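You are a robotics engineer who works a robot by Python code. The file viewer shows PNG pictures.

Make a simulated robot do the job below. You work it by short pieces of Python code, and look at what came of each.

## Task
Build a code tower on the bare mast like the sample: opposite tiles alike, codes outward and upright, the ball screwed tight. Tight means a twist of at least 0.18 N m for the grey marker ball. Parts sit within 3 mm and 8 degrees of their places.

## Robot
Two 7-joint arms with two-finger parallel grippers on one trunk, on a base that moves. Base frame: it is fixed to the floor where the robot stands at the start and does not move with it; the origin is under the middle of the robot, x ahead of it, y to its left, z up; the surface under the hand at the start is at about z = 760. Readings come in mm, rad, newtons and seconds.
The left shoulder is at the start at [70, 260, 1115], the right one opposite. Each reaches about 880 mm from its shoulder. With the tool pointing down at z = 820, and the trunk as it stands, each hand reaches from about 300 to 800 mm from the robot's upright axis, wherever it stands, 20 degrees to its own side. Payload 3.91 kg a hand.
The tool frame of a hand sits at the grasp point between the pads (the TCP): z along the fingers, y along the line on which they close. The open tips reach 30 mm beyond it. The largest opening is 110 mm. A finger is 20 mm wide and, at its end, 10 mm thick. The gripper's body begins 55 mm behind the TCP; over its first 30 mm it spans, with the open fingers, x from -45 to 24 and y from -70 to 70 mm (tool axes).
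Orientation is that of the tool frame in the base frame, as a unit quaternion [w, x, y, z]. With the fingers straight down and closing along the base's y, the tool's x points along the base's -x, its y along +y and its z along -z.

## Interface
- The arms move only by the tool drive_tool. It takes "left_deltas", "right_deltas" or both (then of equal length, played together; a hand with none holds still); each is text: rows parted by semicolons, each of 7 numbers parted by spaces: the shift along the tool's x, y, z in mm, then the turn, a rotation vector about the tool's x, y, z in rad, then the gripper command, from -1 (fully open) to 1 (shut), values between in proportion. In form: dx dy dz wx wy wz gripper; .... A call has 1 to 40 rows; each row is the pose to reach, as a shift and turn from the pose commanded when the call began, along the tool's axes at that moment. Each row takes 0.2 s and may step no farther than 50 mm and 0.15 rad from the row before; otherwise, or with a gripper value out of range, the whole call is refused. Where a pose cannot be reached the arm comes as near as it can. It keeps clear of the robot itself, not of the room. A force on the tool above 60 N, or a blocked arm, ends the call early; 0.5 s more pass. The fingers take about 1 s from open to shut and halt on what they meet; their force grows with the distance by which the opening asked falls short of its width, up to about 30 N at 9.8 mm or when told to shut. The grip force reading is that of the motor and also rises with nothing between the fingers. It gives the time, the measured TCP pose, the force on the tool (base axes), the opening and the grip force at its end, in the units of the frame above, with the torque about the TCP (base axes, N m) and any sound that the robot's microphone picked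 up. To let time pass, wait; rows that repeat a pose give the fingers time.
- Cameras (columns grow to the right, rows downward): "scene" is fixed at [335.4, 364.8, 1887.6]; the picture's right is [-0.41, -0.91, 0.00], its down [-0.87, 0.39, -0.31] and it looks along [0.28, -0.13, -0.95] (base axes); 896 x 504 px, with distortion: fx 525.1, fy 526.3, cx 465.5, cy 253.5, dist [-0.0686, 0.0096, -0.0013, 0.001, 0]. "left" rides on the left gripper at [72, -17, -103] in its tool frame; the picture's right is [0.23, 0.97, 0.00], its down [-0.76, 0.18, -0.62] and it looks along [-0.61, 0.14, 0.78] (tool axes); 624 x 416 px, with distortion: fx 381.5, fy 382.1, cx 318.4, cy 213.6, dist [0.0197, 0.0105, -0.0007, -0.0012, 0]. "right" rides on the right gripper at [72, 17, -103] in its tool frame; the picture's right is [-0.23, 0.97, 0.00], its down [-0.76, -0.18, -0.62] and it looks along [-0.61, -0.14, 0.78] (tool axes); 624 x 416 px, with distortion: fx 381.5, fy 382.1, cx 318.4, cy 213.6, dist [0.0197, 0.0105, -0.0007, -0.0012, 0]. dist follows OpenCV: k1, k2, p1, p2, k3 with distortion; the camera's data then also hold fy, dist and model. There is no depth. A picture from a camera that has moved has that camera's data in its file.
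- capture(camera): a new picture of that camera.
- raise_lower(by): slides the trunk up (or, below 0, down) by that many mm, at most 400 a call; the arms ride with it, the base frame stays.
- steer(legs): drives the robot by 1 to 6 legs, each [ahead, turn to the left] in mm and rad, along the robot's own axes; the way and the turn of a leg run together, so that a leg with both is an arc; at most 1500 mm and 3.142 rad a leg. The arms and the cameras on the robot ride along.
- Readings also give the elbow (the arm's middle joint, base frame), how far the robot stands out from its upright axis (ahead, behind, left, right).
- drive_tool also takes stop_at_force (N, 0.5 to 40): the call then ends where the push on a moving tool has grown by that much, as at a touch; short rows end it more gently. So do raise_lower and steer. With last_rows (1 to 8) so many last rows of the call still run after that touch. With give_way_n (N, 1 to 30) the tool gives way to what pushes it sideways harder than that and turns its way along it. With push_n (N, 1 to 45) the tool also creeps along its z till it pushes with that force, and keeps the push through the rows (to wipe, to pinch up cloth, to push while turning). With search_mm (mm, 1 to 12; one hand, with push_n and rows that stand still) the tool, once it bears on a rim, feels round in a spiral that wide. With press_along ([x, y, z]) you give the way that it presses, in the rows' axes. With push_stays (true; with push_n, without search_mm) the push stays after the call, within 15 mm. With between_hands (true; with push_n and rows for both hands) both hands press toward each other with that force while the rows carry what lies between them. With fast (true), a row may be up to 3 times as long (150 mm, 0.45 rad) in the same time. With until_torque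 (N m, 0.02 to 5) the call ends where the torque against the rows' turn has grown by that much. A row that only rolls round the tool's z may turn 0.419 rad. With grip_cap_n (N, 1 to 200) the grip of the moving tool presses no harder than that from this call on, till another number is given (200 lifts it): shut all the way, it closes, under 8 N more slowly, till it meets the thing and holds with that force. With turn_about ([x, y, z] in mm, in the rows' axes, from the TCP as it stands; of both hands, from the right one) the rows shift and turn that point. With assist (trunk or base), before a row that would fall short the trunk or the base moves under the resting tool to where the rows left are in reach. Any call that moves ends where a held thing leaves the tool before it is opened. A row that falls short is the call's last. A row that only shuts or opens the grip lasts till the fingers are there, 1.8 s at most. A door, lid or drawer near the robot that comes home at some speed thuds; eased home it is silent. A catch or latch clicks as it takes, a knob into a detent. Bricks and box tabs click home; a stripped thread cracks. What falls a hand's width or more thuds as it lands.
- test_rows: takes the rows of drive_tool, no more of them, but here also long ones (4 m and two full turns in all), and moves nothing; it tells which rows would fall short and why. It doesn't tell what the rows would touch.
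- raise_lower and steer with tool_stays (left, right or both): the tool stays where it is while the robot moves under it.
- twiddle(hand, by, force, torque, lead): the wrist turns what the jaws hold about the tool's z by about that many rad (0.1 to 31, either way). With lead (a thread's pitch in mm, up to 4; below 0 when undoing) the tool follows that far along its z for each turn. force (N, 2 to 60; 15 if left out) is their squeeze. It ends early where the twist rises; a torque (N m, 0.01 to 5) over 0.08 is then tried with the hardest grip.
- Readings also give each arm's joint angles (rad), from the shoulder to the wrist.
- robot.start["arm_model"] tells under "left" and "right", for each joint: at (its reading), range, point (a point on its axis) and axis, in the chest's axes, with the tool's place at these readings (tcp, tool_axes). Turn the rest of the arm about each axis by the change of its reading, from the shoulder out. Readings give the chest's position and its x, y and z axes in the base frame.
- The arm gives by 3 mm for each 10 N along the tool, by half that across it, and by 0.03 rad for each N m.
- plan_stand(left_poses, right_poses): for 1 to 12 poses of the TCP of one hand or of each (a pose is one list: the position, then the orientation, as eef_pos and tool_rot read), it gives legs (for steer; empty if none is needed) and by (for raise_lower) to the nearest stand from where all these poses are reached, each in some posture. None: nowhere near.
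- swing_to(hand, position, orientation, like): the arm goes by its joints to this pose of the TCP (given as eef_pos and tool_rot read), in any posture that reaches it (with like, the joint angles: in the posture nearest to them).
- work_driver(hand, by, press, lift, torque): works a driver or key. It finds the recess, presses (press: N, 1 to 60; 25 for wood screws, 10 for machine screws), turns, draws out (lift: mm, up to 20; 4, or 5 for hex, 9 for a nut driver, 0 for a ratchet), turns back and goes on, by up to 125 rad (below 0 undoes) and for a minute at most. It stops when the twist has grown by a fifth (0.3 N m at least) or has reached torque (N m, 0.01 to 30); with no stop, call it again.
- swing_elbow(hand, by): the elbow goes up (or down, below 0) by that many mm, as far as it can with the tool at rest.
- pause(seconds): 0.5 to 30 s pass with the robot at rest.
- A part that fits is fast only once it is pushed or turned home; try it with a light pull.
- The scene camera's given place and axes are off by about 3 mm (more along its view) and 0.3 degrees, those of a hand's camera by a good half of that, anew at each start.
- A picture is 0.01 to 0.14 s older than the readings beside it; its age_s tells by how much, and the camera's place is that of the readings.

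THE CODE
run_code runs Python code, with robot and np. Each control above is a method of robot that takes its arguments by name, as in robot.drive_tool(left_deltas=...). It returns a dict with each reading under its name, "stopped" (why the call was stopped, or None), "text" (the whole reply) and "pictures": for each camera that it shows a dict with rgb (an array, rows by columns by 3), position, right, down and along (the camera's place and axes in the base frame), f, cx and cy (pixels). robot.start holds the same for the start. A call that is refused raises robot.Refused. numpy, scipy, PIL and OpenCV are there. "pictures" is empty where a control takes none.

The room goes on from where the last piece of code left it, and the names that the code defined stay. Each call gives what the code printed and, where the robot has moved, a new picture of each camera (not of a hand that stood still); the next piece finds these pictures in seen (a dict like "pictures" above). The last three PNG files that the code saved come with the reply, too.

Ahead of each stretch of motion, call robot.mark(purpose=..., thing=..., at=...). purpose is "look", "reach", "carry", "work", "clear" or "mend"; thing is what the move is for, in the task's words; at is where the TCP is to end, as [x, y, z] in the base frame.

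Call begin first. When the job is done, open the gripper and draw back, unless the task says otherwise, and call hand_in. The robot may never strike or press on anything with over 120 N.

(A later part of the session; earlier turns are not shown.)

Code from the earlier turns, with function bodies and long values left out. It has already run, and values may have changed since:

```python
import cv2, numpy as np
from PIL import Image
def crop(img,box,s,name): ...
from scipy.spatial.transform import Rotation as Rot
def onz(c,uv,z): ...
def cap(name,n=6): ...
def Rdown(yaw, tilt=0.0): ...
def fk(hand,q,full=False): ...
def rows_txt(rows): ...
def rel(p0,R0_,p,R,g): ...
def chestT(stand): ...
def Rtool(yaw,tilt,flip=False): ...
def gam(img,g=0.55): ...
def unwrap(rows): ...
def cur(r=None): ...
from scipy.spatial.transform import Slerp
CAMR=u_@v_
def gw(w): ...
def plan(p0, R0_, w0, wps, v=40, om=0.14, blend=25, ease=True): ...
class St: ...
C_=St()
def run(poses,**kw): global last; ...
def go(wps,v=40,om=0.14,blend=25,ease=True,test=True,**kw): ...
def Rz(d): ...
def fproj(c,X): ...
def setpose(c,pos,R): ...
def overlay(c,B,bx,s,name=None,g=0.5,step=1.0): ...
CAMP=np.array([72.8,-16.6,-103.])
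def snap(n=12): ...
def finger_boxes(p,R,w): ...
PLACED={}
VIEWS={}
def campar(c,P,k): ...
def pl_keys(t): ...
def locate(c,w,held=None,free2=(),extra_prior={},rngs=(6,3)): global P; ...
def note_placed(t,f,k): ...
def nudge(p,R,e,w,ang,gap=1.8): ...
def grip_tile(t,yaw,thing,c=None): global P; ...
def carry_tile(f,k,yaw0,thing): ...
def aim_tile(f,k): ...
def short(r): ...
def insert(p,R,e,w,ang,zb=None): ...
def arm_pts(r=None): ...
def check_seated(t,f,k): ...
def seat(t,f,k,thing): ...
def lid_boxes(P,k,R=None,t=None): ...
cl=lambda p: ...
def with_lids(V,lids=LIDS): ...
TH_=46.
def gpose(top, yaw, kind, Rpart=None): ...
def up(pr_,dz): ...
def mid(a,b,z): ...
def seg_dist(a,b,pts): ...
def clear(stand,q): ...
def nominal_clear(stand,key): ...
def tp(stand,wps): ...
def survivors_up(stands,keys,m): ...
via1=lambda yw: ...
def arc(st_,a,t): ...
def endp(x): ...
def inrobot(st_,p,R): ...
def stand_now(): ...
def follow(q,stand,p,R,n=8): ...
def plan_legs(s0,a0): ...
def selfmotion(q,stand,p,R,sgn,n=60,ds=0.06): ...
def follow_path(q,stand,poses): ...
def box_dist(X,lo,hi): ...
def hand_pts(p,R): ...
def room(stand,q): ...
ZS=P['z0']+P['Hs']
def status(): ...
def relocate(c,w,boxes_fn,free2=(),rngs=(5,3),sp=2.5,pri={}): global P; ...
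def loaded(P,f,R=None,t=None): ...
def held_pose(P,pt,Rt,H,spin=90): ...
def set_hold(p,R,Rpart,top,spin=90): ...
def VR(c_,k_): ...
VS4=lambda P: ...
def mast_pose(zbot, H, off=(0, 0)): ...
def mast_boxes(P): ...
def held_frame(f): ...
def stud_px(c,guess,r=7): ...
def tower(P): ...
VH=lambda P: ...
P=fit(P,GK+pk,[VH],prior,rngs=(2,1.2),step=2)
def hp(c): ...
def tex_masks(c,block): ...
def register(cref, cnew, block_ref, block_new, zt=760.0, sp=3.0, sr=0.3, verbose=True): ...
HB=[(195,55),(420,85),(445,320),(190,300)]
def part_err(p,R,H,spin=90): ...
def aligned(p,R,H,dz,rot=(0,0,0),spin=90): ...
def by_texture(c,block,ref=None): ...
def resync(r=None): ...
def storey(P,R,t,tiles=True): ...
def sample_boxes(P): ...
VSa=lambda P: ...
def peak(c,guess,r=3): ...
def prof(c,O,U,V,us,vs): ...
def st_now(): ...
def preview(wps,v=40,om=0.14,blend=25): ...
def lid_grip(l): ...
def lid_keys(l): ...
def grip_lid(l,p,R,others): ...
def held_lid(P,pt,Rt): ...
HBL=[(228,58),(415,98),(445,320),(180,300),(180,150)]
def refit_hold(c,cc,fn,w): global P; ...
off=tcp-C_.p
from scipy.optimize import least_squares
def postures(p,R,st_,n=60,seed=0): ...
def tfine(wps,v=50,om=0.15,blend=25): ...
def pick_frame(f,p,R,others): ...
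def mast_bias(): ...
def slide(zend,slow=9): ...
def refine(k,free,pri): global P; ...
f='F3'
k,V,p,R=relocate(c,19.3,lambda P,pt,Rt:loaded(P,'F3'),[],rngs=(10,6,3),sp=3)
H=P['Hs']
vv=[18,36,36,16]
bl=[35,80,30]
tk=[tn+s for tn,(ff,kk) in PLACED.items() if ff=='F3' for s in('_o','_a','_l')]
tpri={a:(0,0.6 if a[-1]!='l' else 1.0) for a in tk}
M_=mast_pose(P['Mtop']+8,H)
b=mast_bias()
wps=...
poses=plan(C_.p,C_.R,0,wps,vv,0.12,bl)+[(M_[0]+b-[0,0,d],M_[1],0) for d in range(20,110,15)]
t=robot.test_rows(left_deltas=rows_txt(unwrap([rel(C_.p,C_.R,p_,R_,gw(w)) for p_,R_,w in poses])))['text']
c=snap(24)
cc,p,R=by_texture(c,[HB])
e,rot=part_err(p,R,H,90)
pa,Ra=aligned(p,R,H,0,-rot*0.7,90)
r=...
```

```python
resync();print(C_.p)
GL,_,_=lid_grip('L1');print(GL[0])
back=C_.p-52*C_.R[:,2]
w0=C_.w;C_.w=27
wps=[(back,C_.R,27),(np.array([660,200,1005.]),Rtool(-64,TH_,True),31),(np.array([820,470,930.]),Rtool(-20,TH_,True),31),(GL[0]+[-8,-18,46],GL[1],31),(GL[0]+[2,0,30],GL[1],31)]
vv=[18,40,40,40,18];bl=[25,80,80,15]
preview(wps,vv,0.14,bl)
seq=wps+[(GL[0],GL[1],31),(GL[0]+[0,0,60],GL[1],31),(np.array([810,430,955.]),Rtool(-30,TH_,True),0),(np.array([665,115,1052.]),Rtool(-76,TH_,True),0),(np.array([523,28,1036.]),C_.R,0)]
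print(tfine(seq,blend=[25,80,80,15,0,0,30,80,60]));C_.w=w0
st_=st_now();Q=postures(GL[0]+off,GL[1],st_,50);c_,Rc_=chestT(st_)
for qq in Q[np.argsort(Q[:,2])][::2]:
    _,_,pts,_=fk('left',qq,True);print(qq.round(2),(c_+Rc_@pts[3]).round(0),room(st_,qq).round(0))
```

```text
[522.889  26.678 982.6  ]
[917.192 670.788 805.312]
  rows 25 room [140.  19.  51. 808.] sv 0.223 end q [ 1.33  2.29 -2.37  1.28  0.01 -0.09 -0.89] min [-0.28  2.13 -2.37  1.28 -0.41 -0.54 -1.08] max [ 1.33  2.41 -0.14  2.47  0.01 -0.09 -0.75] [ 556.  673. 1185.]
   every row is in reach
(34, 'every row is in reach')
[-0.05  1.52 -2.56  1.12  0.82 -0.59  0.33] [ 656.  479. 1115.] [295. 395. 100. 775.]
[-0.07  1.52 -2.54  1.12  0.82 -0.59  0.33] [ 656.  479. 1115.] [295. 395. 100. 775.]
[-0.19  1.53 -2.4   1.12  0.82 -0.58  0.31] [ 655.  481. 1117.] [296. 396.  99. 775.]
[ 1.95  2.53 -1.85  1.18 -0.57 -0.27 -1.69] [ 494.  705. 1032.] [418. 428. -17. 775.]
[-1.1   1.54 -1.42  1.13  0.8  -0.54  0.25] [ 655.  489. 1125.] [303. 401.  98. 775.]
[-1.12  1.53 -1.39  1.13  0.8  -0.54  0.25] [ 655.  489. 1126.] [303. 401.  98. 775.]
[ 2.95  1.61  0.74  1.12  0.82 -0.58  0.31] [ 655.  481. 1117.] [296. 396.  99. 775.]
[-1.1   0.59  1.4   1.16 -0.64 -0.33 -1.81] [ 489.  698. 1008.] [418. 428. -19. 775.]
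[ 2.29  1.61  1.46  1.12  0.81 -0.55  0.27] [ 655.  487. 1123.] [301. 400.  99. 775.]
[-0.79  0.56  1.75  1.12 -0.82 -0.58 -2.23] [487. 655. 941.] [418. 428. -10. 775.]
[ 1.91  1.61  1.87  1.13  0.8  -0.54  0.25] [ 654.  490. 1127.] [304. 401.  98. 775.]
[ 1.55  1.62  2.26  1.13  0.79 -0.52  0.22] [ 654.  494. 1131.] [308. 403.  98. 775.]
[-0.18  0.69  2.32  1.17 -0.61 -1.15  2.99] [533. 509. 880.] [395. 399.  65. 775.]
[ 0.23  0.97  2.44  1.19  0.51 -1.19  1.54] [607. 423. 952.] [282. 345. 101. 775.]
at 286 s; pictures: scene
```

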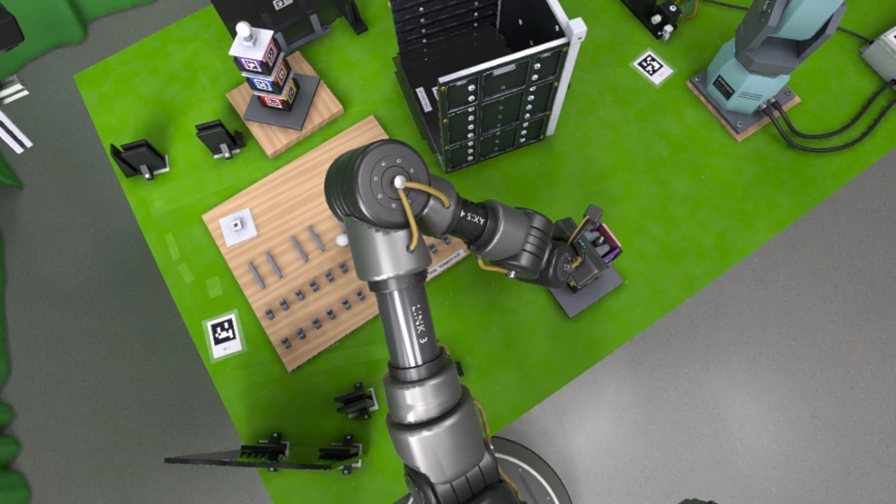

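```python
robot.mark(purpose='clear',thing='frame',at=(C_.p+[0,0,60]).tolist())
run([(C_.p,C_.R,27)])
last=robot.raise_lower(by=60);C_.p=C_.p+[0,0,60];print(short(last));status()
wps=[(np.array([660,170,1030.]),Rtool(-68,TH_,True),31),(np.array([820,470,930.]),Rtool(-20,TH_,True),31),(GL[0]+[-8,-18,46],GL[1],31),(GL[0]+[2,0,30],GL[1],31)]
vv=[40,40,40,18];bl=[80,80,15]
preview(wps,vv,0.14,bl)
seq=wps+[(GL[0],GL[1],31),(GL[0]+[0,0,60],GL[1],31),(np.array([810,430,955.]),Rtool(-30,TH_,True),0),(np.array([665,115,1052.]),Rtool(-76,TH_,True),0),(np.array([523,28,1036.]),C_.R,0)]
print(tfine(seq,blend=[80,80,15,0,0,30,80,60]))
```

```text
t 287.0 p [520.6  29.6 981.4] F [-0.3, 0.4, 0.8] w 26.9 stop None | cmd [522.9  26.7 982.6] []
t 288.4 p [ 519.7   31.4 1042. ] F [0.3, -0.2, -0.3] w 26.9 stop None
  q [-0.31  2.12 -0.12  2.35 -0.34 -0.54 -0.78] elbow [616.5, 356.9, 1387.9] room chassis/mast/panel/zmin [ 263.   30.  162. 1015.]
  rows 23 room [128.  25. 105. 808.] sv 0.214 end q [ 1.39  2.08 -2.85  1.13  0.32 -0.14 -0.58] min [-0.23  2.04 -2.85  1.13 -0.37 -0.54 -1.17] max [ 1.39  2.24 -0.19  2.37  0.36 -0.14 -0.57] [ 599.  624. 1212.]
   every row is in reach
(34, 'every row is in reach')
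at 288 s; pictures: scene, right, left
```

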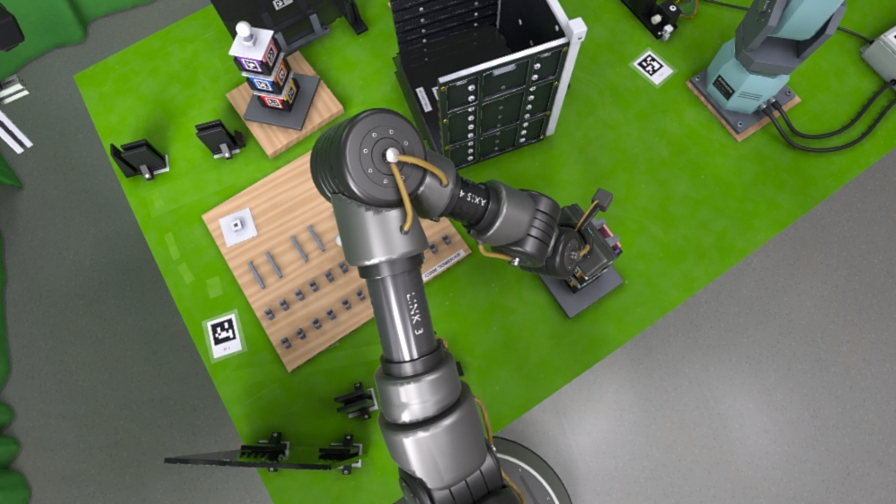

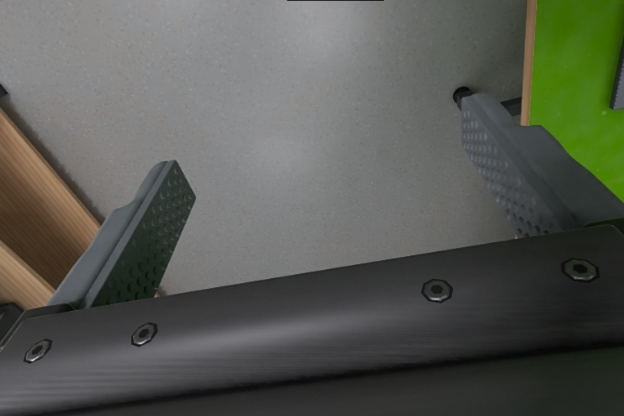

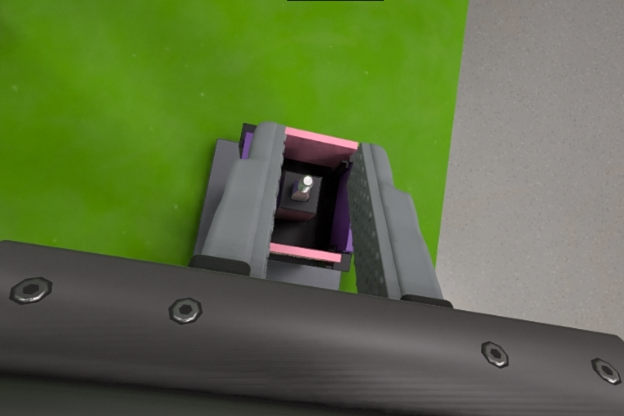

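```python
C_TOP=snap(24)
robot.mark(purpose='reach',thing='lid',at=(GL[0]+[0,0,32]).tolist())
r=go(wps,v=vv,om=0.14,blend=bl);status()
c=snap(16)
k,V,p,R=relocate(c,31.1,lambda P,pt,Rt:lid_boxes(P,'L1'),[],rngs=(14,10,6,3),sp=5)
overlay(*V(P),(170,40,450,300),3,'a.png',1.0)
```

```text
t 293.6 p [915.2 675.1 832.7] F [-0.6, 0.2, -0.3] w 31.0 stop None | cmd [919.2 670.8 835.3] []
  q [ 1.57  2.26 -2.56  1.14  0.05 -0.09 -0.95] elbow [562.1, 667.4, 1187.2] room chassis/mast/panel/zmin [420. 452.  85. 806.]
  fit n/px [(298, 0.12)]
  c72 tool [917.3  672.57 836.16] vs cmd [-1.89  1.79  0.85] [0.04 0.29 0.05]
at 294 s; pictures: scene, left, a.png
```

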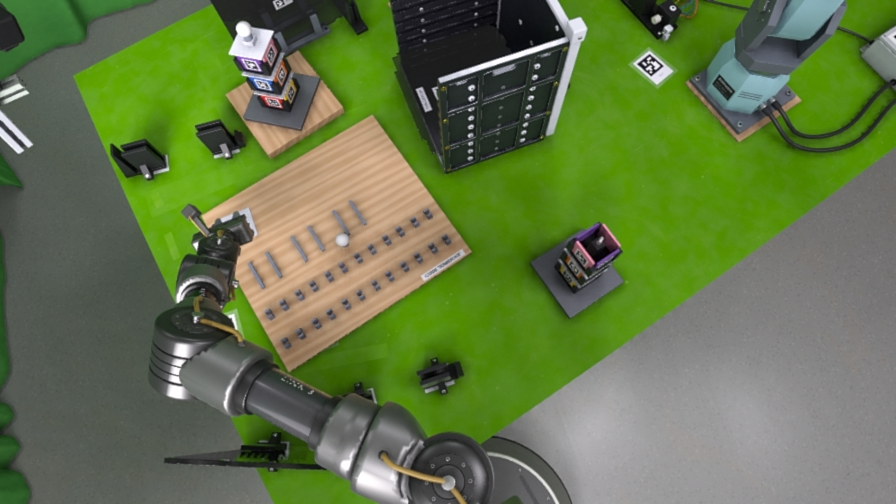

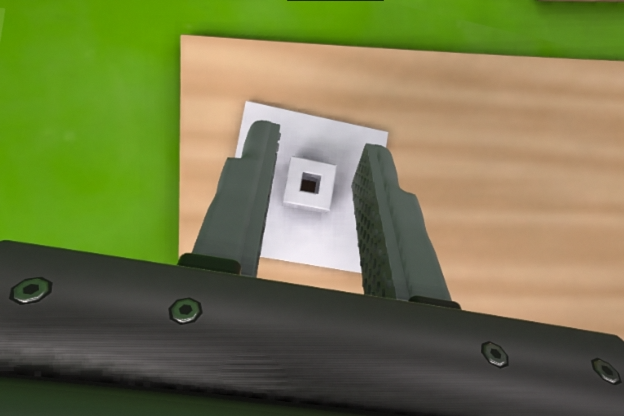

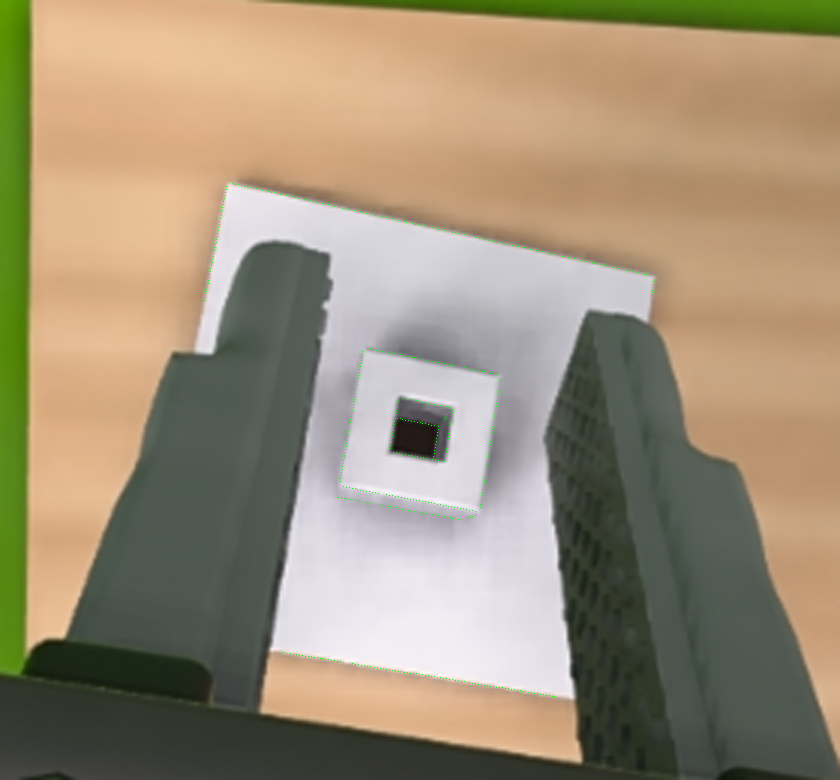

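```python
C_.p=p.copy();C_.R=Slerp([0,1],Rot.from_matrix([C_.R,R]))(0.7).as_matrix()
G,Rl,top=lid_grip('L1')
robot.mark(purpose='reach',thing='lid',at=G[0].tolist())
r=go([(G[0]+[0,0,18],G[1],31),(G[0],G[1],31)],v=[10,6],blend=5,stop_at_force=4);status()
assert not r['stopped']
run([(C_.p,C_.R,0)])
c=snap(16)
k,V,p,R=relocate(c,21.4,lambda P,pt,Rt:lid_boxes(P,'L1'),[],rngs=(12,8,5,3),sp=4)
G,Rl,top=lid_grip('L1');set_hold(p,R,Rl,top,0);C_.p=p.copy();H=P['LH']
overlay(*V(P),(170,40,450,300),3,'a.png',1.0)
M_=mast_pose(P['Mtop']+7,H);b=mast_bias();print(b,M_[0])
wps=[(C_.p+[0,0,60],C_.R,0),(np.array([810,430,955.]),Rtool(-30,TH_,True),0),(np.array([665,115,1052.]),Rtool(-76,TH_,True),0),(M_[0]+b+[35,22,8],M_[1],0),(M_[0]+b,M_[1],0)]
vv=[20,40,38,34,15];bl=[35,80,60,20]
preview(wps,vv,0.13,bl)
```

```text
t 295.4 p [914.9 672.3 802.9] F [0.1, -0.5, 0.2] w 31.0 stop None | cmd [917.2 670.8 805.3] []
  q [ 1.78  2.34 -2.46  1.06 -0.09 -0.09 -1.2 ] elbow [540.6, 678.1, 1134.8] room chassis/mast/panel/zmin [418. 453.  59. 776.]
t 296.1 p [916.5 671.6 803. ] F [0.1, -0.4, -0.3] w 20.7 stop None | cmd [917.2 670.8 805.3] []
  fit n/px [(332, 0.11)]
  c73 tool [917.08 670.59 804.94] vs cmd [-0.12 -0.2  -0.37] [-0.23 -0.    0.05]
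{'gx': 14.71, 'gy': 0.26, 'gz': -17.13, 'gyaw': -0.05, 'grx': 0.23, 'gry': 0.01}
[-2.125  1.986  1.943] [ 522.753   27.604 1036.552]
  rows 28 room [104.  24.  62. 785.] sv 0.183 end q [ 1.    1.44 -0.82  2.36 -1.22 -0.55 -0.77] min [ 0.94  1.44 -2.44  1.09 -1.22 -0.55 -1.24] max [ 1.75  2.4  -0.82  2.36 -0.09 -0.1  -0.77] [ 661.  381. 1193.]
   every row is in reach
at 296 s; pictures: scene, left, a.png
```

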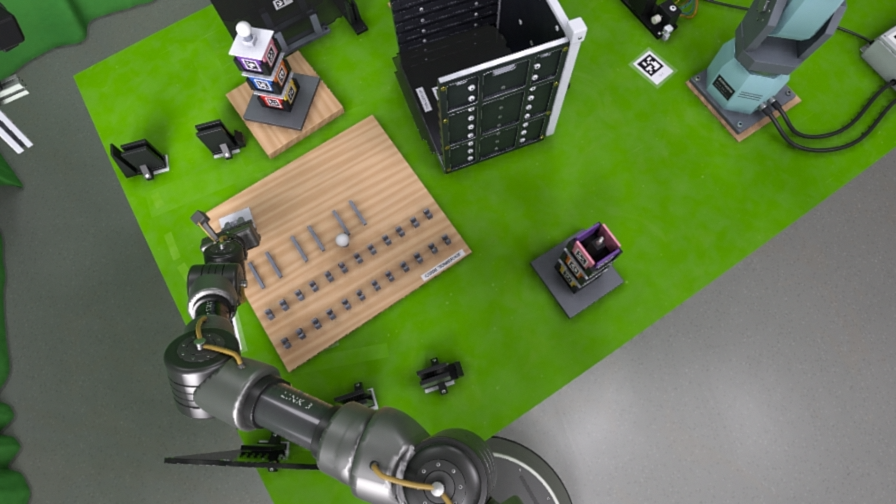

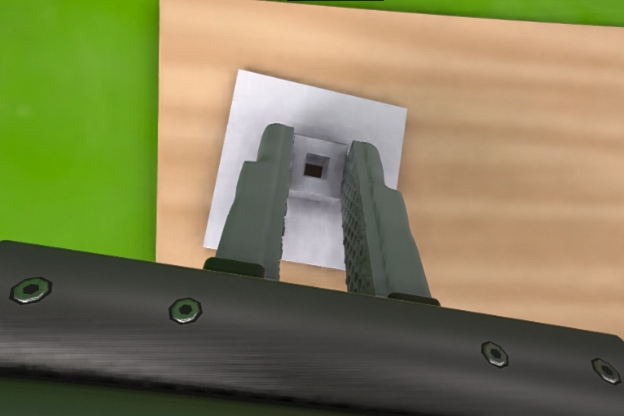

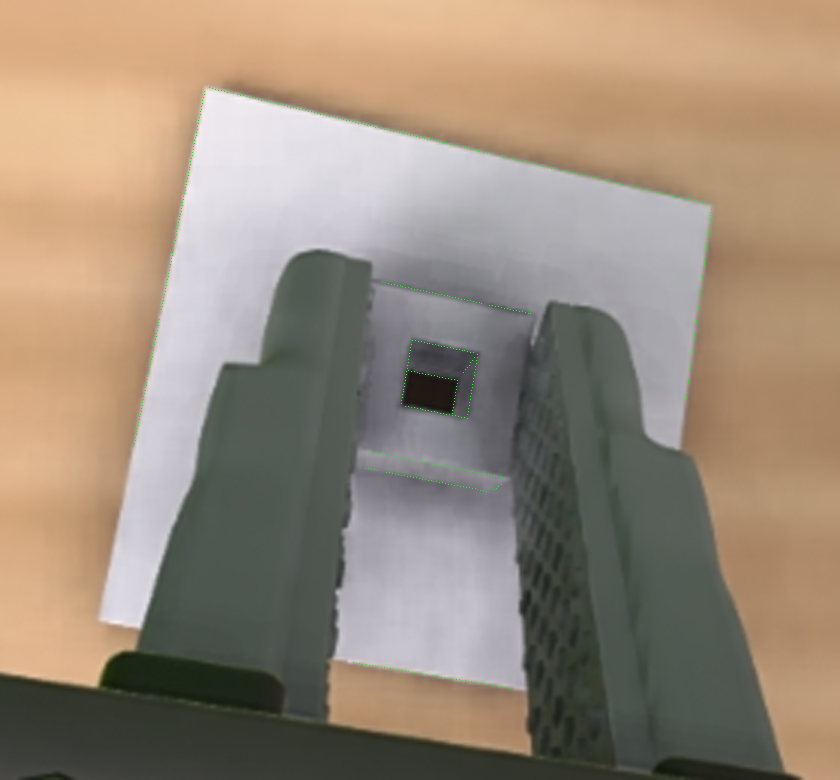

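```python
robot.mark(purpose='carry',thing='lid',at=[523,28,1001])
b=b+[0,0.5,0]
wps=wps[:3]+[(M_[0]+b+[35,22,8],M_[1],0),(M_[0]+b,M_[1],0)]
r=go(wps,v=vv,om=0.13,blend=bl);C_.p=C_.p-b;status()
c=snap(24);cc,p,R=by_texture(c,[HBL]);refit_hold(c,cc,held_lid,21.0)
e,rot=part_err(p,R,H,0);print(e,rot)
overlay(dict(cc,rgb=c['rgb']),held_lid(P,p,R)+finger_boxes(p,R,21.0)+mast_boxes(P),(270,120,370,220),8,'a.png',0.8)
```

```text
t 302.1 p [ 518.7   32.6 1035.8] F [-0.5, -0.2, -1.0] w 20.7 stop None | cmd [ 520.6   30.1 1038.5] []
  q [ 0.98  1.44 -0.83  2.37 -1.21 -0.57 -0.76] elbow [660.3, 381.6, 1194.1] room chassis/mast/panel/zmin [ 219.   24.  157. 1009.]
  reg [5756 6763] res 0.44 dx [-2.28  1.94 -0.76  0.1  -0.29  0.29] sd [0.15 0.14 0.15 0.01 0.01 0.01]
  tool [ 521.23   29.69 1035.68] vs cmd [-1.52  2.09 -0.87] [ 0.1  -0.29  0.29] reading [518.7, 32.6, 1035.8]
  fit n/px [(332, 0.09)]
{'gx': 14.78, 'gy': 0.19, 'gz': -16.94, 'gyaw': -0.03, 'grx': 0.2, 'gry': 0.09}
[-1.359  2.107  6.309] [ 0.185 -0.25   0.313]
at 302 s; pictures: scene, left, a.png
```

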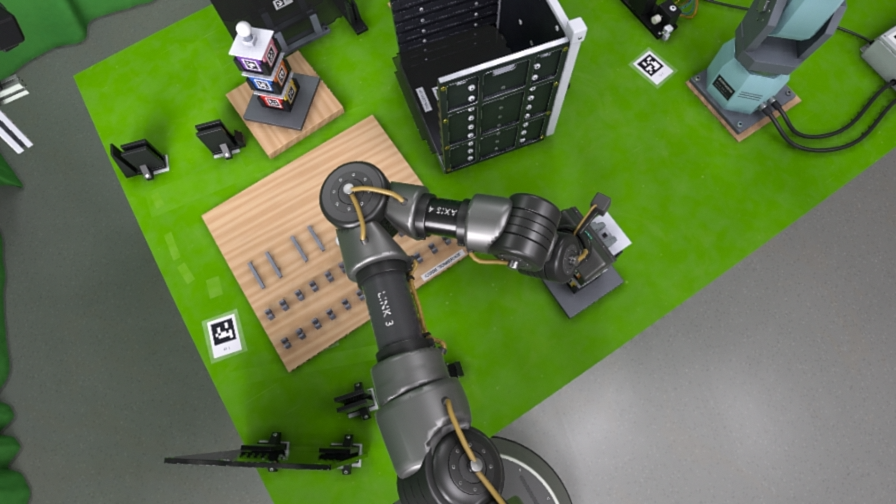

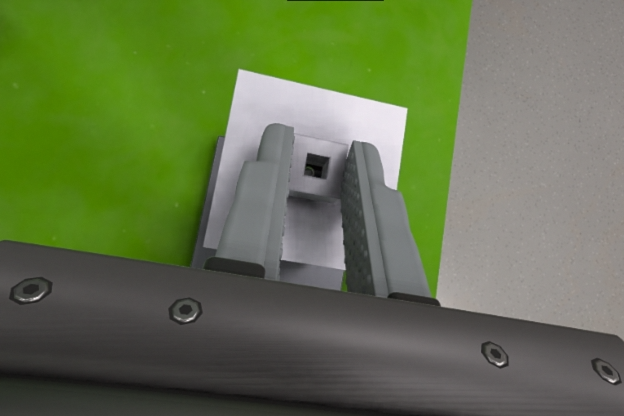

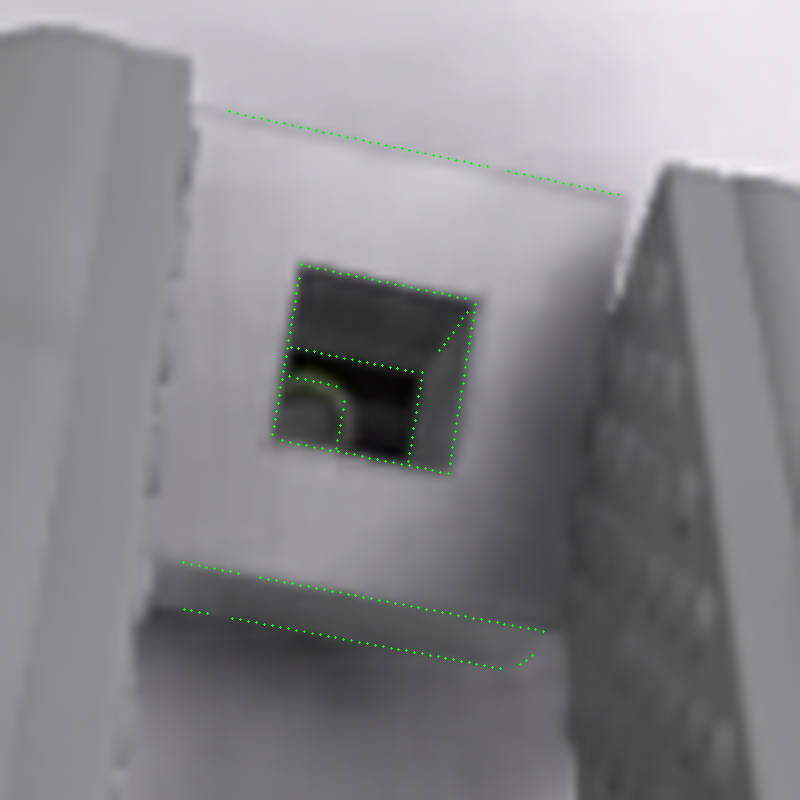

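```python
pa,Ra=aligned(p,R,H,0,-rot*0.7,0);print(pa)
C_.p,C_.R=p.copy(),R.copy()
ds=[5,3.5,2,0]+list(np.arange(-3,-22,-3))+list(np.arange(-23,-36,-1.5))
r=run([(pa+[0,0,d],Ra,0) for d in ds],stop_at_force=4);status()
print(r['left_contact_force'],r['left_wrist_torque'],r['left_eef_pos'][2]+P['gz']-H)
```

```text
[ 522.741   27.669 1029.348]
t 306.2 p [ 519.1   30.5 1001.9] F [-0.8, 0.8, 1.2] w 20.7 stop stopped in row 18 (left hand): the force on the tool changed by as much as was asked; the commanded pose now lies on the row's line, as far along as the tool got | cmd [522.7  27.7 994.3] ["stopped in row 18 (left hand): the force on the tool changed by as much as was asked; the commanded pose now lies on the row's line, as far along as the tool got"]
  q [ 0.85  1.47 -0.88  2.33 -0.98 -0.64 -0.92] elbow [663.9, 392.0, 1193.4] room chassis/mast/panel/zmin [220.  17. 156. 974.]
[-0.8, 0.8, 1.2] [0.01, 0.01, -0.02] 970.2394099093985
at 306 s; pictures: scene, left
```

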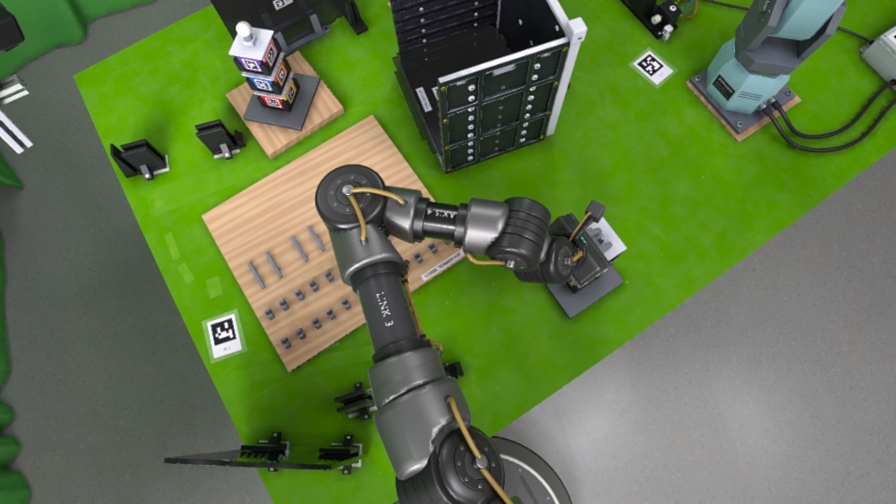

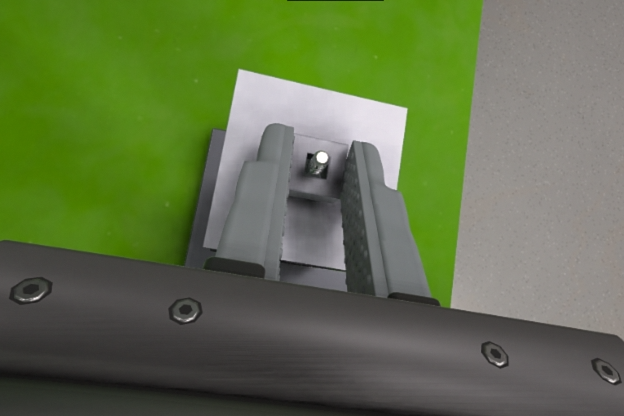

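```python
C_LID=snap(24);cc_l,p_l,R_l=by_texture(dict(C_LID,cmd=(np.r_[C_.p[:2],1001.9],C_.R)),[HBL]);print(p_l+Rz(P['Myaw']-90)@[P['gx'],P['gy'],P['gz']])
guess=np.array([795,460,798.])
vis=[]
for k,(c,V) in VIEWS.items():
    try:
        cc=campar(c,P,k);uv=fproj(cc,guess[None])[0][0];d=(guess-np.array(cc['position']))@np.array(cc['along'])
        if 20<uv[0]<604 and 20<uv[1]<300 and d>0: vis.append((k,uv.round(0),round(d)))
    except Exception as ex: pass
print(vis)
ims=[]
for k,uv,d in vis[-12:]:
    c=VIEWS[k][0];x,y=uv.astype(int);im=np.pad(c['rgb'],((70,70),(70,70),(0,0)))[y:y+140,x:x+140]
    im=cv2.resize(np.clip(im,0,255).astype(np.uint8),None,fx=2,fy=2,interpolation=cv2.INTER_CUBIC).copy();cv2.putText(im,k,(5,20),0,0.6,(255,0,0),2);ims.append(im)
while len(ims)%4: ims.append(np.zeros_like(ims[0]))
Image.fromarray(np.vstack([np.hstack(ims[i:i+4]) for i in range(0,len(ims),4)])).save('a.png')
cs=cap('scene',16);crop(cs['rgb'],(215,10,330,140),7,'b.png')
```

```text
reg [4767 7059] res 0.46 dx [-0.1   0.42 -0.25 -0.23  0.08 -0.29] sd [0.14 0.13 0.15 0.01 0.01 0.01]
  tool [ 522.34   27.66 1001.77] vs cmd [-0.4  -0.01 -0.13] [-0.23  0.08 -0.29] reading [519.1, 30.5, 1001.9]
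[524.852  13.093 984.834]
[('c8', array([203., 254.]), 230), ('c9', array([191., 285.]), 211), ('c10', array([304., 269.]), 260), ('c11', array([304., 273.]), 261), ('c23', array([282., 267.]), 255), ('c25', array([210., 142.]), 184), ('c26', array([195., 172.]), 165), ('c27', array([188., 250.]), 247), ('c28', array([174., 294.]), 221), ('c31', array([559., 203.]), 221), ('c32', array([590., 244.]), 195), ('c33', array([ 65., 228.]), 219), ('c34', array([ 43., 267.]), 201), ('c35', array([457., 185.]), 216), ('c36', array([475., 226.]), 188), ('c49', array([588., 121.]), 178), ('c63', array([479., 276.]), 222), ('c64', array([539., 285.]), 180), ('c65', array([541., 285.]), 180)]
at 306 s; pictures: a.png, b.png
```

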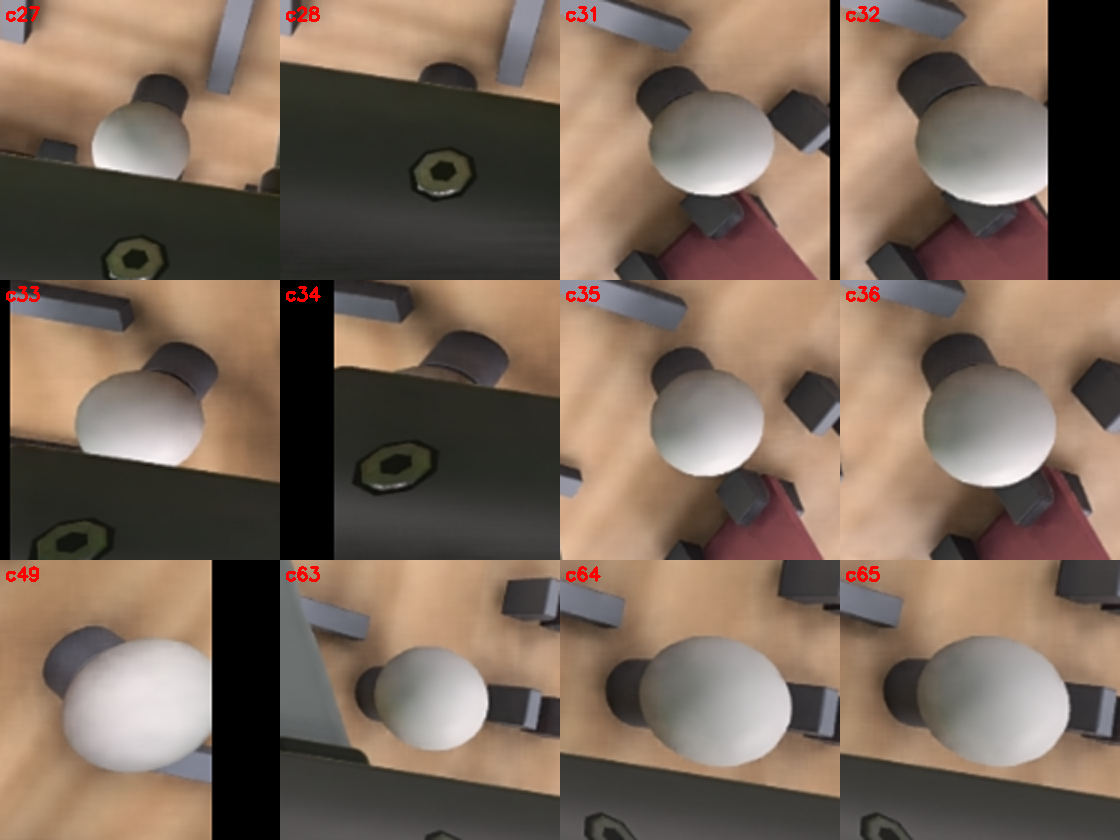

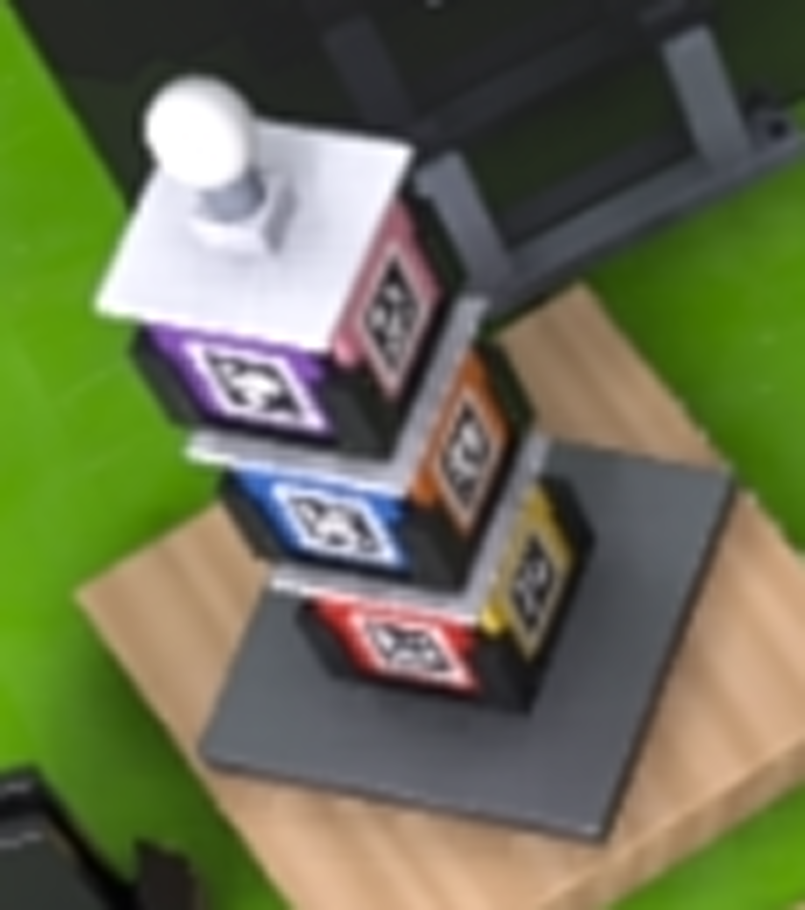

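```python
from scipy import ndimage as ndi
def sil(cc,X,r,n=72):
    o=np.array(cc['position']);d=X-o;D=np.linalg.norm(d);a=d/D;u=np.cross(a,[0.3,0.9,0.1]);u/=np.linalg.norm(u);v=np.cross(a,u)
    t=np.linspace(0,2*np.pi,n,endpoint=False);cen=X-a*r*r/D;rr=r*np.sqrt(1-r*r/D/D)
    return cen+rr*(np.cos(t)[:,None]*u+np.sin(t)[:,None]*v)
def edges(img,uv,nr,rng):
    s=np.arange(-rng,rng+0.01,0.25);pts=uv[:,None]+nr[:,None]*s[None,:,None]
    pr_=np.stack([ndi.map_coordinates(img[...,k],[pts[...,1],pts[...,0]],order=1,mode='nearest') for k in range(3)],-1)
    g=np.linalg.norm(ndi.gaussian_filter1d(pr_,2,axis=1,order=1),axis=2);i=g.argmax(1)
    return uv+nr*s[i][:,None],g.max(1)
def normals(uv):
    tg=np.roll(uv,-1,0)-np.roll(uv,1,0);nr=np.c_[tg[:,1],-tg[:,0]];return nr/np.linalg.norm(nr,axis=1)[:,None]
def fit_sphere(cams,x0,rngs=(8,5,3,2),fixr=None):
    x=np.array(x0,float)
    for rng in rngs:
        data=[]
        for cc in cams:
            uv=fproj(cc,sil(cc,x[:3],x[3]))[0];nr=normals(uv);m,g=edges(np.asarray(cc['rgb'],float),uv,nr,rng)
            ok=(uv[:,0]>3)&(uv[:,0]<620)&(uv[:,1]<238+uv[:,0]*0.15-4)&(g>0.8)
            if 'ok' in cc: ok&=cc['ok'](uv)
            data.append((cc,m,nr,ok))
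        f_=lambda x:np.concatenate([((fproj(cc,sil(cc,x[:3],x[3]))[0]-m)*nr).sum(1)[ok] for cc,m,nr,ok in data]+[[0 if fixr is None else (x[3]-fixr)*100]])
        s=least_squares(f_,x,loss='cauchy',f_scale=max(0.3,rng/5));x=s.x
    return x,np.median(np.abs(s.fun))
cams={k:dict(campar(VIEWS[k][0],P,k),rgb=VIEWS[k][0]['rgb']) for k in('c25','c26','c31','c35','c36','c63','c64','c65')}
xb,res_=fit_sphere(list(cams.values()),[792,459,800,15]);print(xb,res_)
for ks in(['c25','c26','c35','c36','c31'],['c63','c64','c65']): print(ks,fit_sphere([cams[k] for k in ks],xb,(3,2),fixr=xb[3]))
def circ(X,r,n=72):
    t=np.linspace(0,2*np.pi,n,endpoint=False);return X+r*np.c_[np.cos(t),np.sin(t),0*t]
ims=[]
for k,cc in cams.items():
    x,y=fproj(cc,xb[None,:3])[0][0].astype(int);im=np.pad(cc['rgb'],((70,70),(70,70),(0,0)))[y:y+140,x:x+140]
    im=cv2.resize(np.clip(im,0,255).astype(np.uint8),None,fx=3,fy=3,interpolation=cv2.INTER_CUBIC).copy()
    for X,col in((sil(cc,xb[:3],xb[3]),(0,255,0)),(circ(np.r_[xb[:2],P['z0']],8),(255,0,0))):
        for u in fproj(cc,X)[0]:
            q_=(u-[x-70,y-70]+0.5)*3-0.5;cv2.circle(im,(int(round(q_[0])),int(round(q_[1]))),0,col,-1)
    ims.append(im)
Image.fromarray(np.vstack([np.hstack(ims[i:i+4]) for i in range(0,len(ims),4)])).save('a.png')
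```

```text
[794.518 459.041 800.109  14.776] 0.2776293423694453
['c25', 'c26', 'c35', 'c36', 'c31'] (array([794.555, 458.998, 800.132,  14.777]), np.float64(0.254962172091739))
['c63', 'c64', 'c65'] (array([793.997, 458.933, 799.431,  14.778]), np.float64(0.2861257945077301))
at 306 s; pictures: a.png
```

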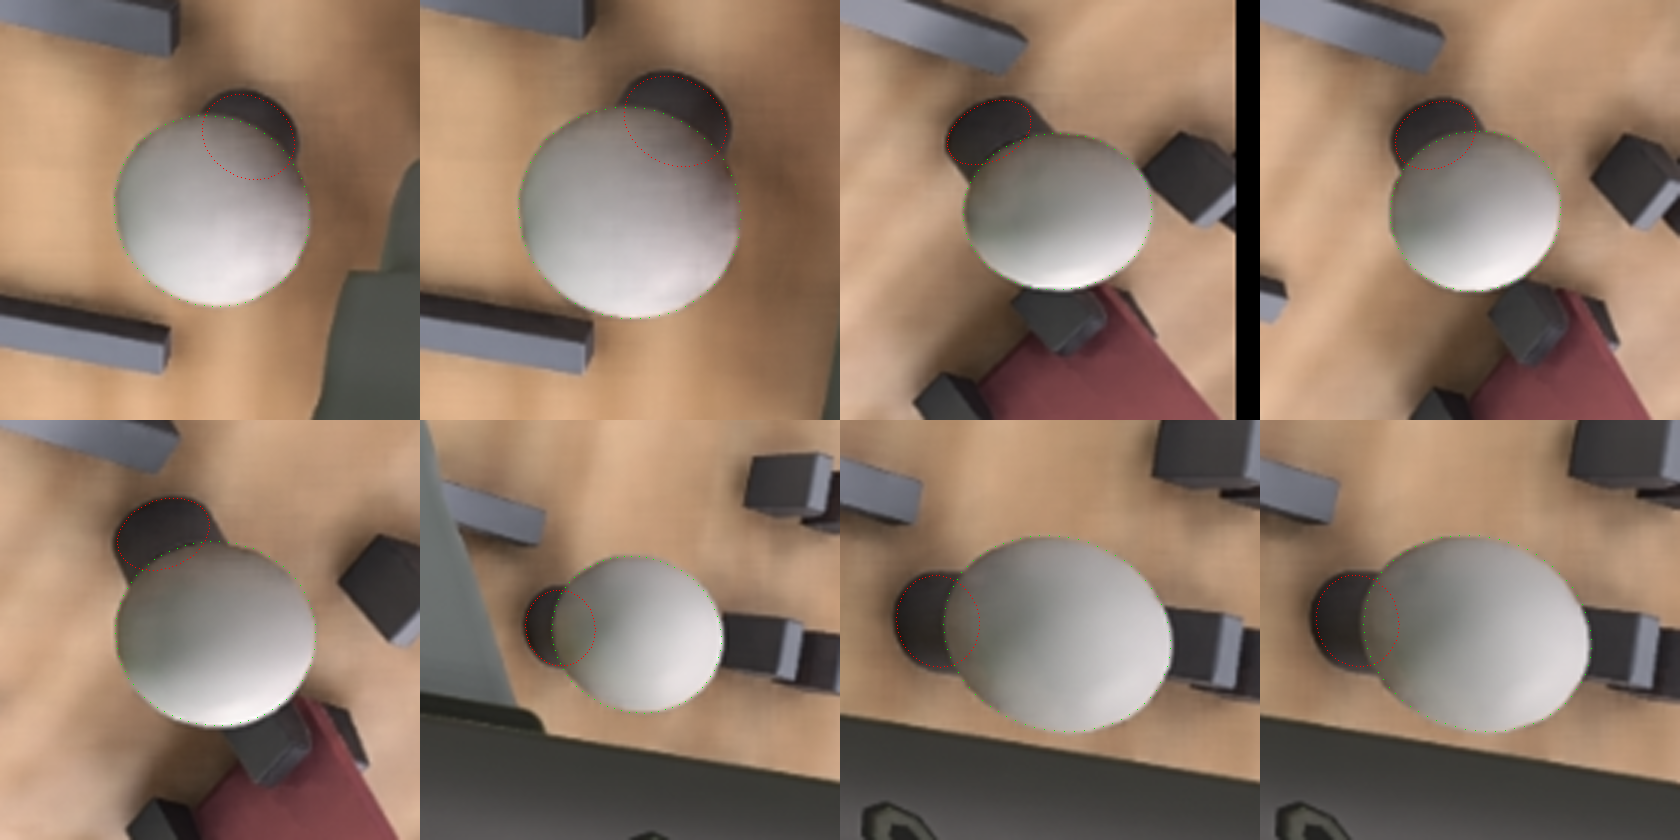

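```python
print(CAMP,CAMR)
cc=cams['c63']
for nm,uv,z in(('post',(532,277),790),('rail end',(466,173),781),('rail2 end',(452,238),781)): print(nm,onz(cc,np.array(uv,float),z))
```

```text
[  72.8  -16.6 -103. ] [[ 0.225  0.974  0.001]
 [-0.762  0.177 -0.623]
 [-0.607  0.14   0.782]]
post [758.623 443.872 790.   ]
rail end [819.116 399.926 781.   ]
rail2 end [811.063 442.647 781.   ]
at 306 s; pictures: none, as the robot has not moved
```

```python
resync();print(C_.p)
BZ=14.0;RB=Rdown(-170);GB=np.array([xb[0],xb[1],xb[2]+BZ])
back=C_.p-48*C_.R[:,2]
w0=C_.w;C_.w=31
sl=Slerp([0,1],Rot.from_matrix([C_.R,RB]))
wps=[(back,C_.R,31),(np.array([665,215,1010.]),sl(0.4).as_matrix(),42),(GB+[0,-18,75],RB,42),(GB+[2,0,40],RB,42)]
vv=[18,40,38,16];bl=[25,80,25]
preview(wps,vv,0.14,bl)
for yw in(-170,-150,-130):
    seq=wps+[(GB,RB,42),(GB+[0,0,70],RB,42),(np.array([670,190,1050.]),Rdown((yw-170)/2),0),(np.array([525,13,1065.]),Rdown(yw),0),(np.array([525,13,1020.]),Rdown(yw),0)]
    print(yw,tfine(seq,blend=[25,80,25,0,0,30,80,10]));preview(seq,50,0.15,[25,80,25,0,0,30,80,10])
C_.w=w0
```

```text
[ 522.741   27.669 1002.5  ]
  rows 20 room [133.  18. 145. 824.] sv 0.149 end q [ 0.88  1.95 -1.84  1.49 -0.66  0.3  -0.28] min [ 0.83  1.47 -1.84  1.49 -1.09 -0.64 -0.87] max [ 0.91  2.11 -0.84  2.46 -0.66  0.3  -0.28] [ 633.  543. 1284.]
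   every row is in reach
-170 (28, 'every row is in reach')
  rows 30 room [106.  16. 143. 791.] sv 0.143 end q [ 1.18  0.83 -0.53  1.59 -2.32 -0.25  0.78] min [ 0.61  0.82 -1.96  1.45 -2.4  -0.62 -0.82] max [ 1.29  2.11 -0.2   2.46 -0.57  0.3   0.8 ] [ 577.  185. 1140.]
   every row is in reach
-150 (28, 'every row is in reach')
  rows 30 room [107.  16. 143. 791.] sv 0.147 end q [ 1.18  0.83 -0.54  1.59 -2.31 -0.24  1.13] min [ 0.65  0.83 -1.96  1.45 -2.4  -0.62 -0.82] max [ 1.29  2.11 -0.19  2.46 -0.57  0.3   1.14] [ 578.  186. 1140.]
   every row is in reach
-130 (28, 'every row is in reach')
  rows 30 room [104.  17. 143. 791.] sv 0.147 end q [ 1.19  0.84 -0.56  1.6  -2.3  -0.24  1.48] min [ 0.69  0.84 -1.96  1.45 -2.39 -0.62 -0.82] max [ 1.29  2.11 -0.21  2.46 -0.57  0.3   1.49] [ 580.  187. 1142.]
   every row is in reach
at 306 s; pictures: scene
```

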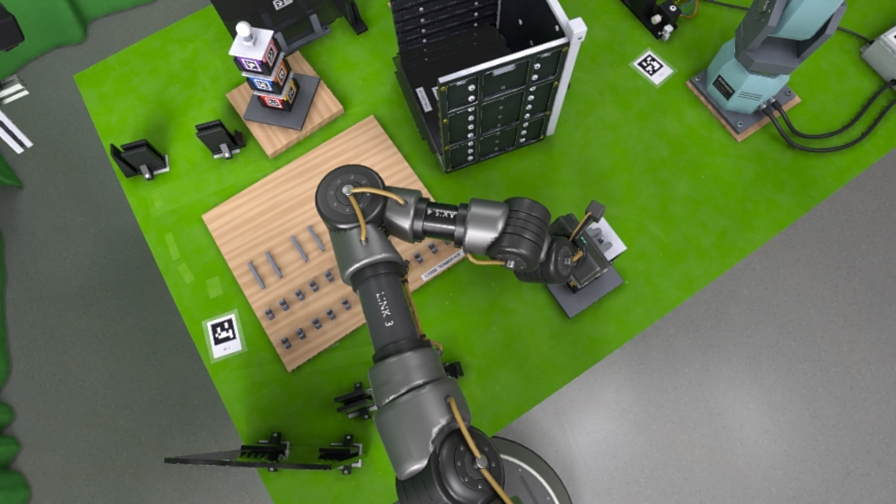

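```python
for dz in(0,120):
    s_=(st_now()[0],st_now()[1],st_now()[2],st_now()[3]+dz);c_,Rc_=chestT(s_)
    Q=postures(np.array([525,13,1035.])+off,Rdown(-170),s_,70);print(dz,len(Q))
    Q=Q[Q[:,0]<2.0]
    for qq in Q[np.argsort(Q[:,0])][::2]:
        _,_,pts,_=fk('left',qq,True);print(qq.round(2),(c_+Rc_@pts[3]).round(0),room(s_,qq).round(0))
```

```text
0 24
[-0.84  2.25  0.66  1.79 -1.18  0.36  0.83] [ 586.  238. 1367.] [ 233.   22.  167. 1003.]
[-0.67  2.54  0.1   1.85 -0.61  0.49  1.  ] [ 517.  218. 1445.] [ 233.   22.  167. 1003.]
[ 1.84 -0.17  1.69  1.75  1.45  0.25  1.63] [ 287.   45. 1316.] [ 233.   22.  167. 1003.]
120 27
[-1.13  2.24  0.67  1.75 -0.98  0.17  0.84] [ 592.  207. 1421.] [ 233.   22.  257. 1003.]
[-1.08  2.28  0.55  1.76 -0.89  0.19  0.87] [ 583.  201. 1436.] [ 233.   22.  257. 1003.]
[-0.97  2.47  0.18  1.79 -0.54  0.27  1.  ] [ 540.  172. 1481.] [ 233.   22.  257. 1003.]
[ 1.53  1.04 -1.65  1.68 -1.46 -0.03  0.7 ] [ 615.  229. 1326.] [ 233.   22.  257. 1003.]
[ 1.55  1.04 -1.68  1.68 -1.45 -0.02  0.71] [ 615.  228. 1330.] [ 233.   22.  257. 1003.]
[ 1.56  1.04 -1.69  1.68 -1.44 -0.02  0.71] [ 615.  228. 1331.] [ 233.   22.  257. 1003.]
[ 1.57 -0.17  1.71  1.68  1.43 -0.02  1.69] [ 292.   32. 1333.] [ 233.   22.  257. 1003.]
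[ 1.6   1.04 -1.76  1.69 -1.41 -0.    0.72] [ 615.  227. 1338.] [ 233.   22.  257. 1003.]
[ 1.61  1.04 -1.77  1.69 -1.4  -0.    0.72] [ 615.  227. 1340.] [ 233.   22.  257. 1003.]
[ 1.74  1.02 -1.99  1.71 -1.29  0.05  0.75] [ 611.  223. 1364.] [ 233.   22.  257. 1003.]
[ 1.9  -0.03  2.25  1.77  0.86  0.2   1.52] [ 334.   50. 1441.] [ 233.   22.  257. 1003.]
[1.97 0.04 2.39 1.78 0.69 0.24 1.45] [ 355.   61. 1465.] [ 233.   22.  257. 1003.]
at 306 s; pictures: none, as the robot has not moved
```

```python
robot.mark(purpose='clear',thing='lid',at=back.tolist())
run([(C_.p,C_.R,31)])
robot.mark(purpose='reach',thing='grey marker ball',at=GB.tolist())
r=go(wps,v=vv,om=0.14,blend=bl);status()
c=snap(24);CB1=c
print(np.array(c['position']),C_.p+C_.R@CAMP)
```

```text
t 306.7 p [ 519.8   29.7 1001.4] F [0.0, 0.2, 0.0] w 30.9 stop None | cmd [ 522.7   27.7 1002.5] []
t 311.0 p [795.3 459.  850.8] F [0.1, -0.5, 0.4] w 41.9 stop None | cmd [796.5 459.  854.1] []
  q [ 0.86  1.94 -1.83  1.48 -0.65  0.32 -0.28] elbow [636.1, 538.1, 1283.4] room chassis/mast/panel/zmin [211. 435. 144. 820.]
[863.8 488.4 954.6] [865.33  488.031 957.109]
at 311 s; pictures: scene, left
```

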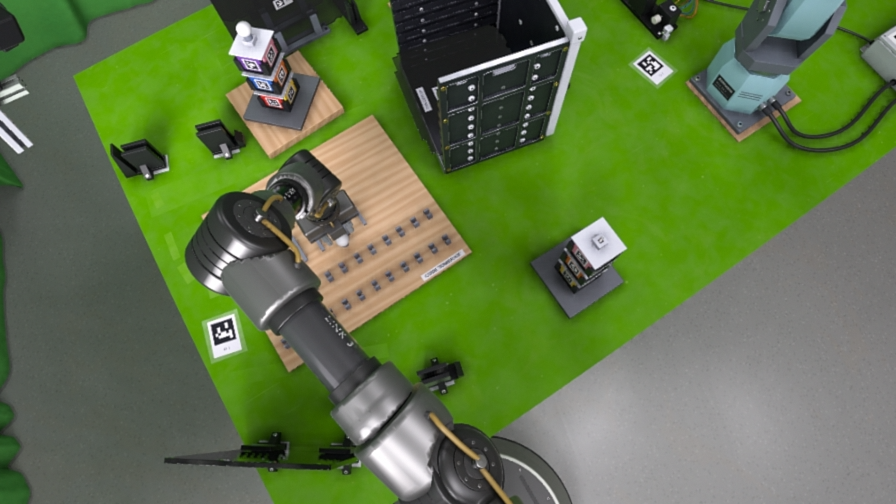

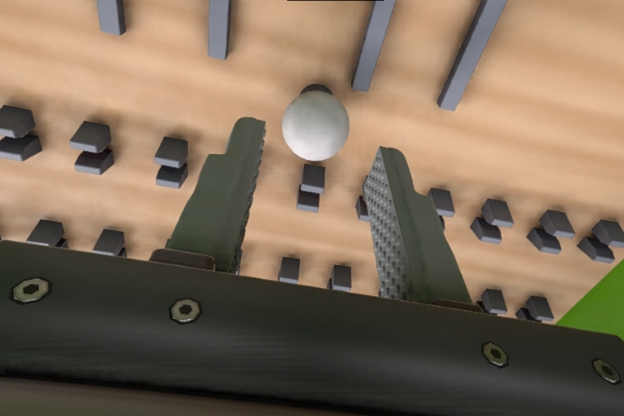

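```python
def toolcam(c): return dict(setpose(c,CAMP.copy(),CAMR.copy()),rgb=c['rgb'])
def show_ball(cc,x,name,extra=(),half=60,s=6,g=1.0):
    x0,y0=(fproj(cc,x[None,:3])[0][0]).astype(int)-half
    im=np.pad(gam(cc['rgb'],g),((half,half),(half,half),(0,0)))[y0+half:y0+3*half,x0+half:x0+3*half]
    im=cv2.resize(np.clip(im,0,255).astype(np.uint8),None,fx=s,fy=s,interpolation=cv2.INTER_CUBIC).copy()
    for X,col in [(sil(cc,x[:3],x[3]),(0,255,0))]+[(X,(255,0,0)) for X in extra]:
        for u in fproj(cc,X)[0]:
            q_=(u-[x0,y0]+0.5)*s-0.5;cv2.circle(im,(int(round(q_[0])),int(round(q_[1]))),1,col,-1)
    Image.fromarray(im).save(name)
tc=toolcam(CB1)
for r_ in(14.78,15.0):
    x1,res_=fit_sphere([tc],[-2,0,54,r_],fixr=r_);print(x1.round(2),round(res_,2))
x1,res_=fit_sphere([tc],[-2,0,54,14.85],fixr=14.85)
pm,Rm=cur();dn=Rm.T@[0,0,-1];print('down in tool',dn.round(4),'rot vs cmd',np.degrees(Rot.from_matrix(Rm@C_.R.T).as_rotvec()).round(2))
show_ball(tc,x1,'a.png',[circ(x1[:3]+dn*27,8.3)])
```

```text
[-0.01 -1.23 51.96 14.78] 0.23
[-1.08 -1.   54.25 15.  ] 0.24
down in tool [ 0.006 -0.005  1.   ] rot vs cmd [-0.37  0.31 -0.13]
at 311 s; pictures: a.png
```

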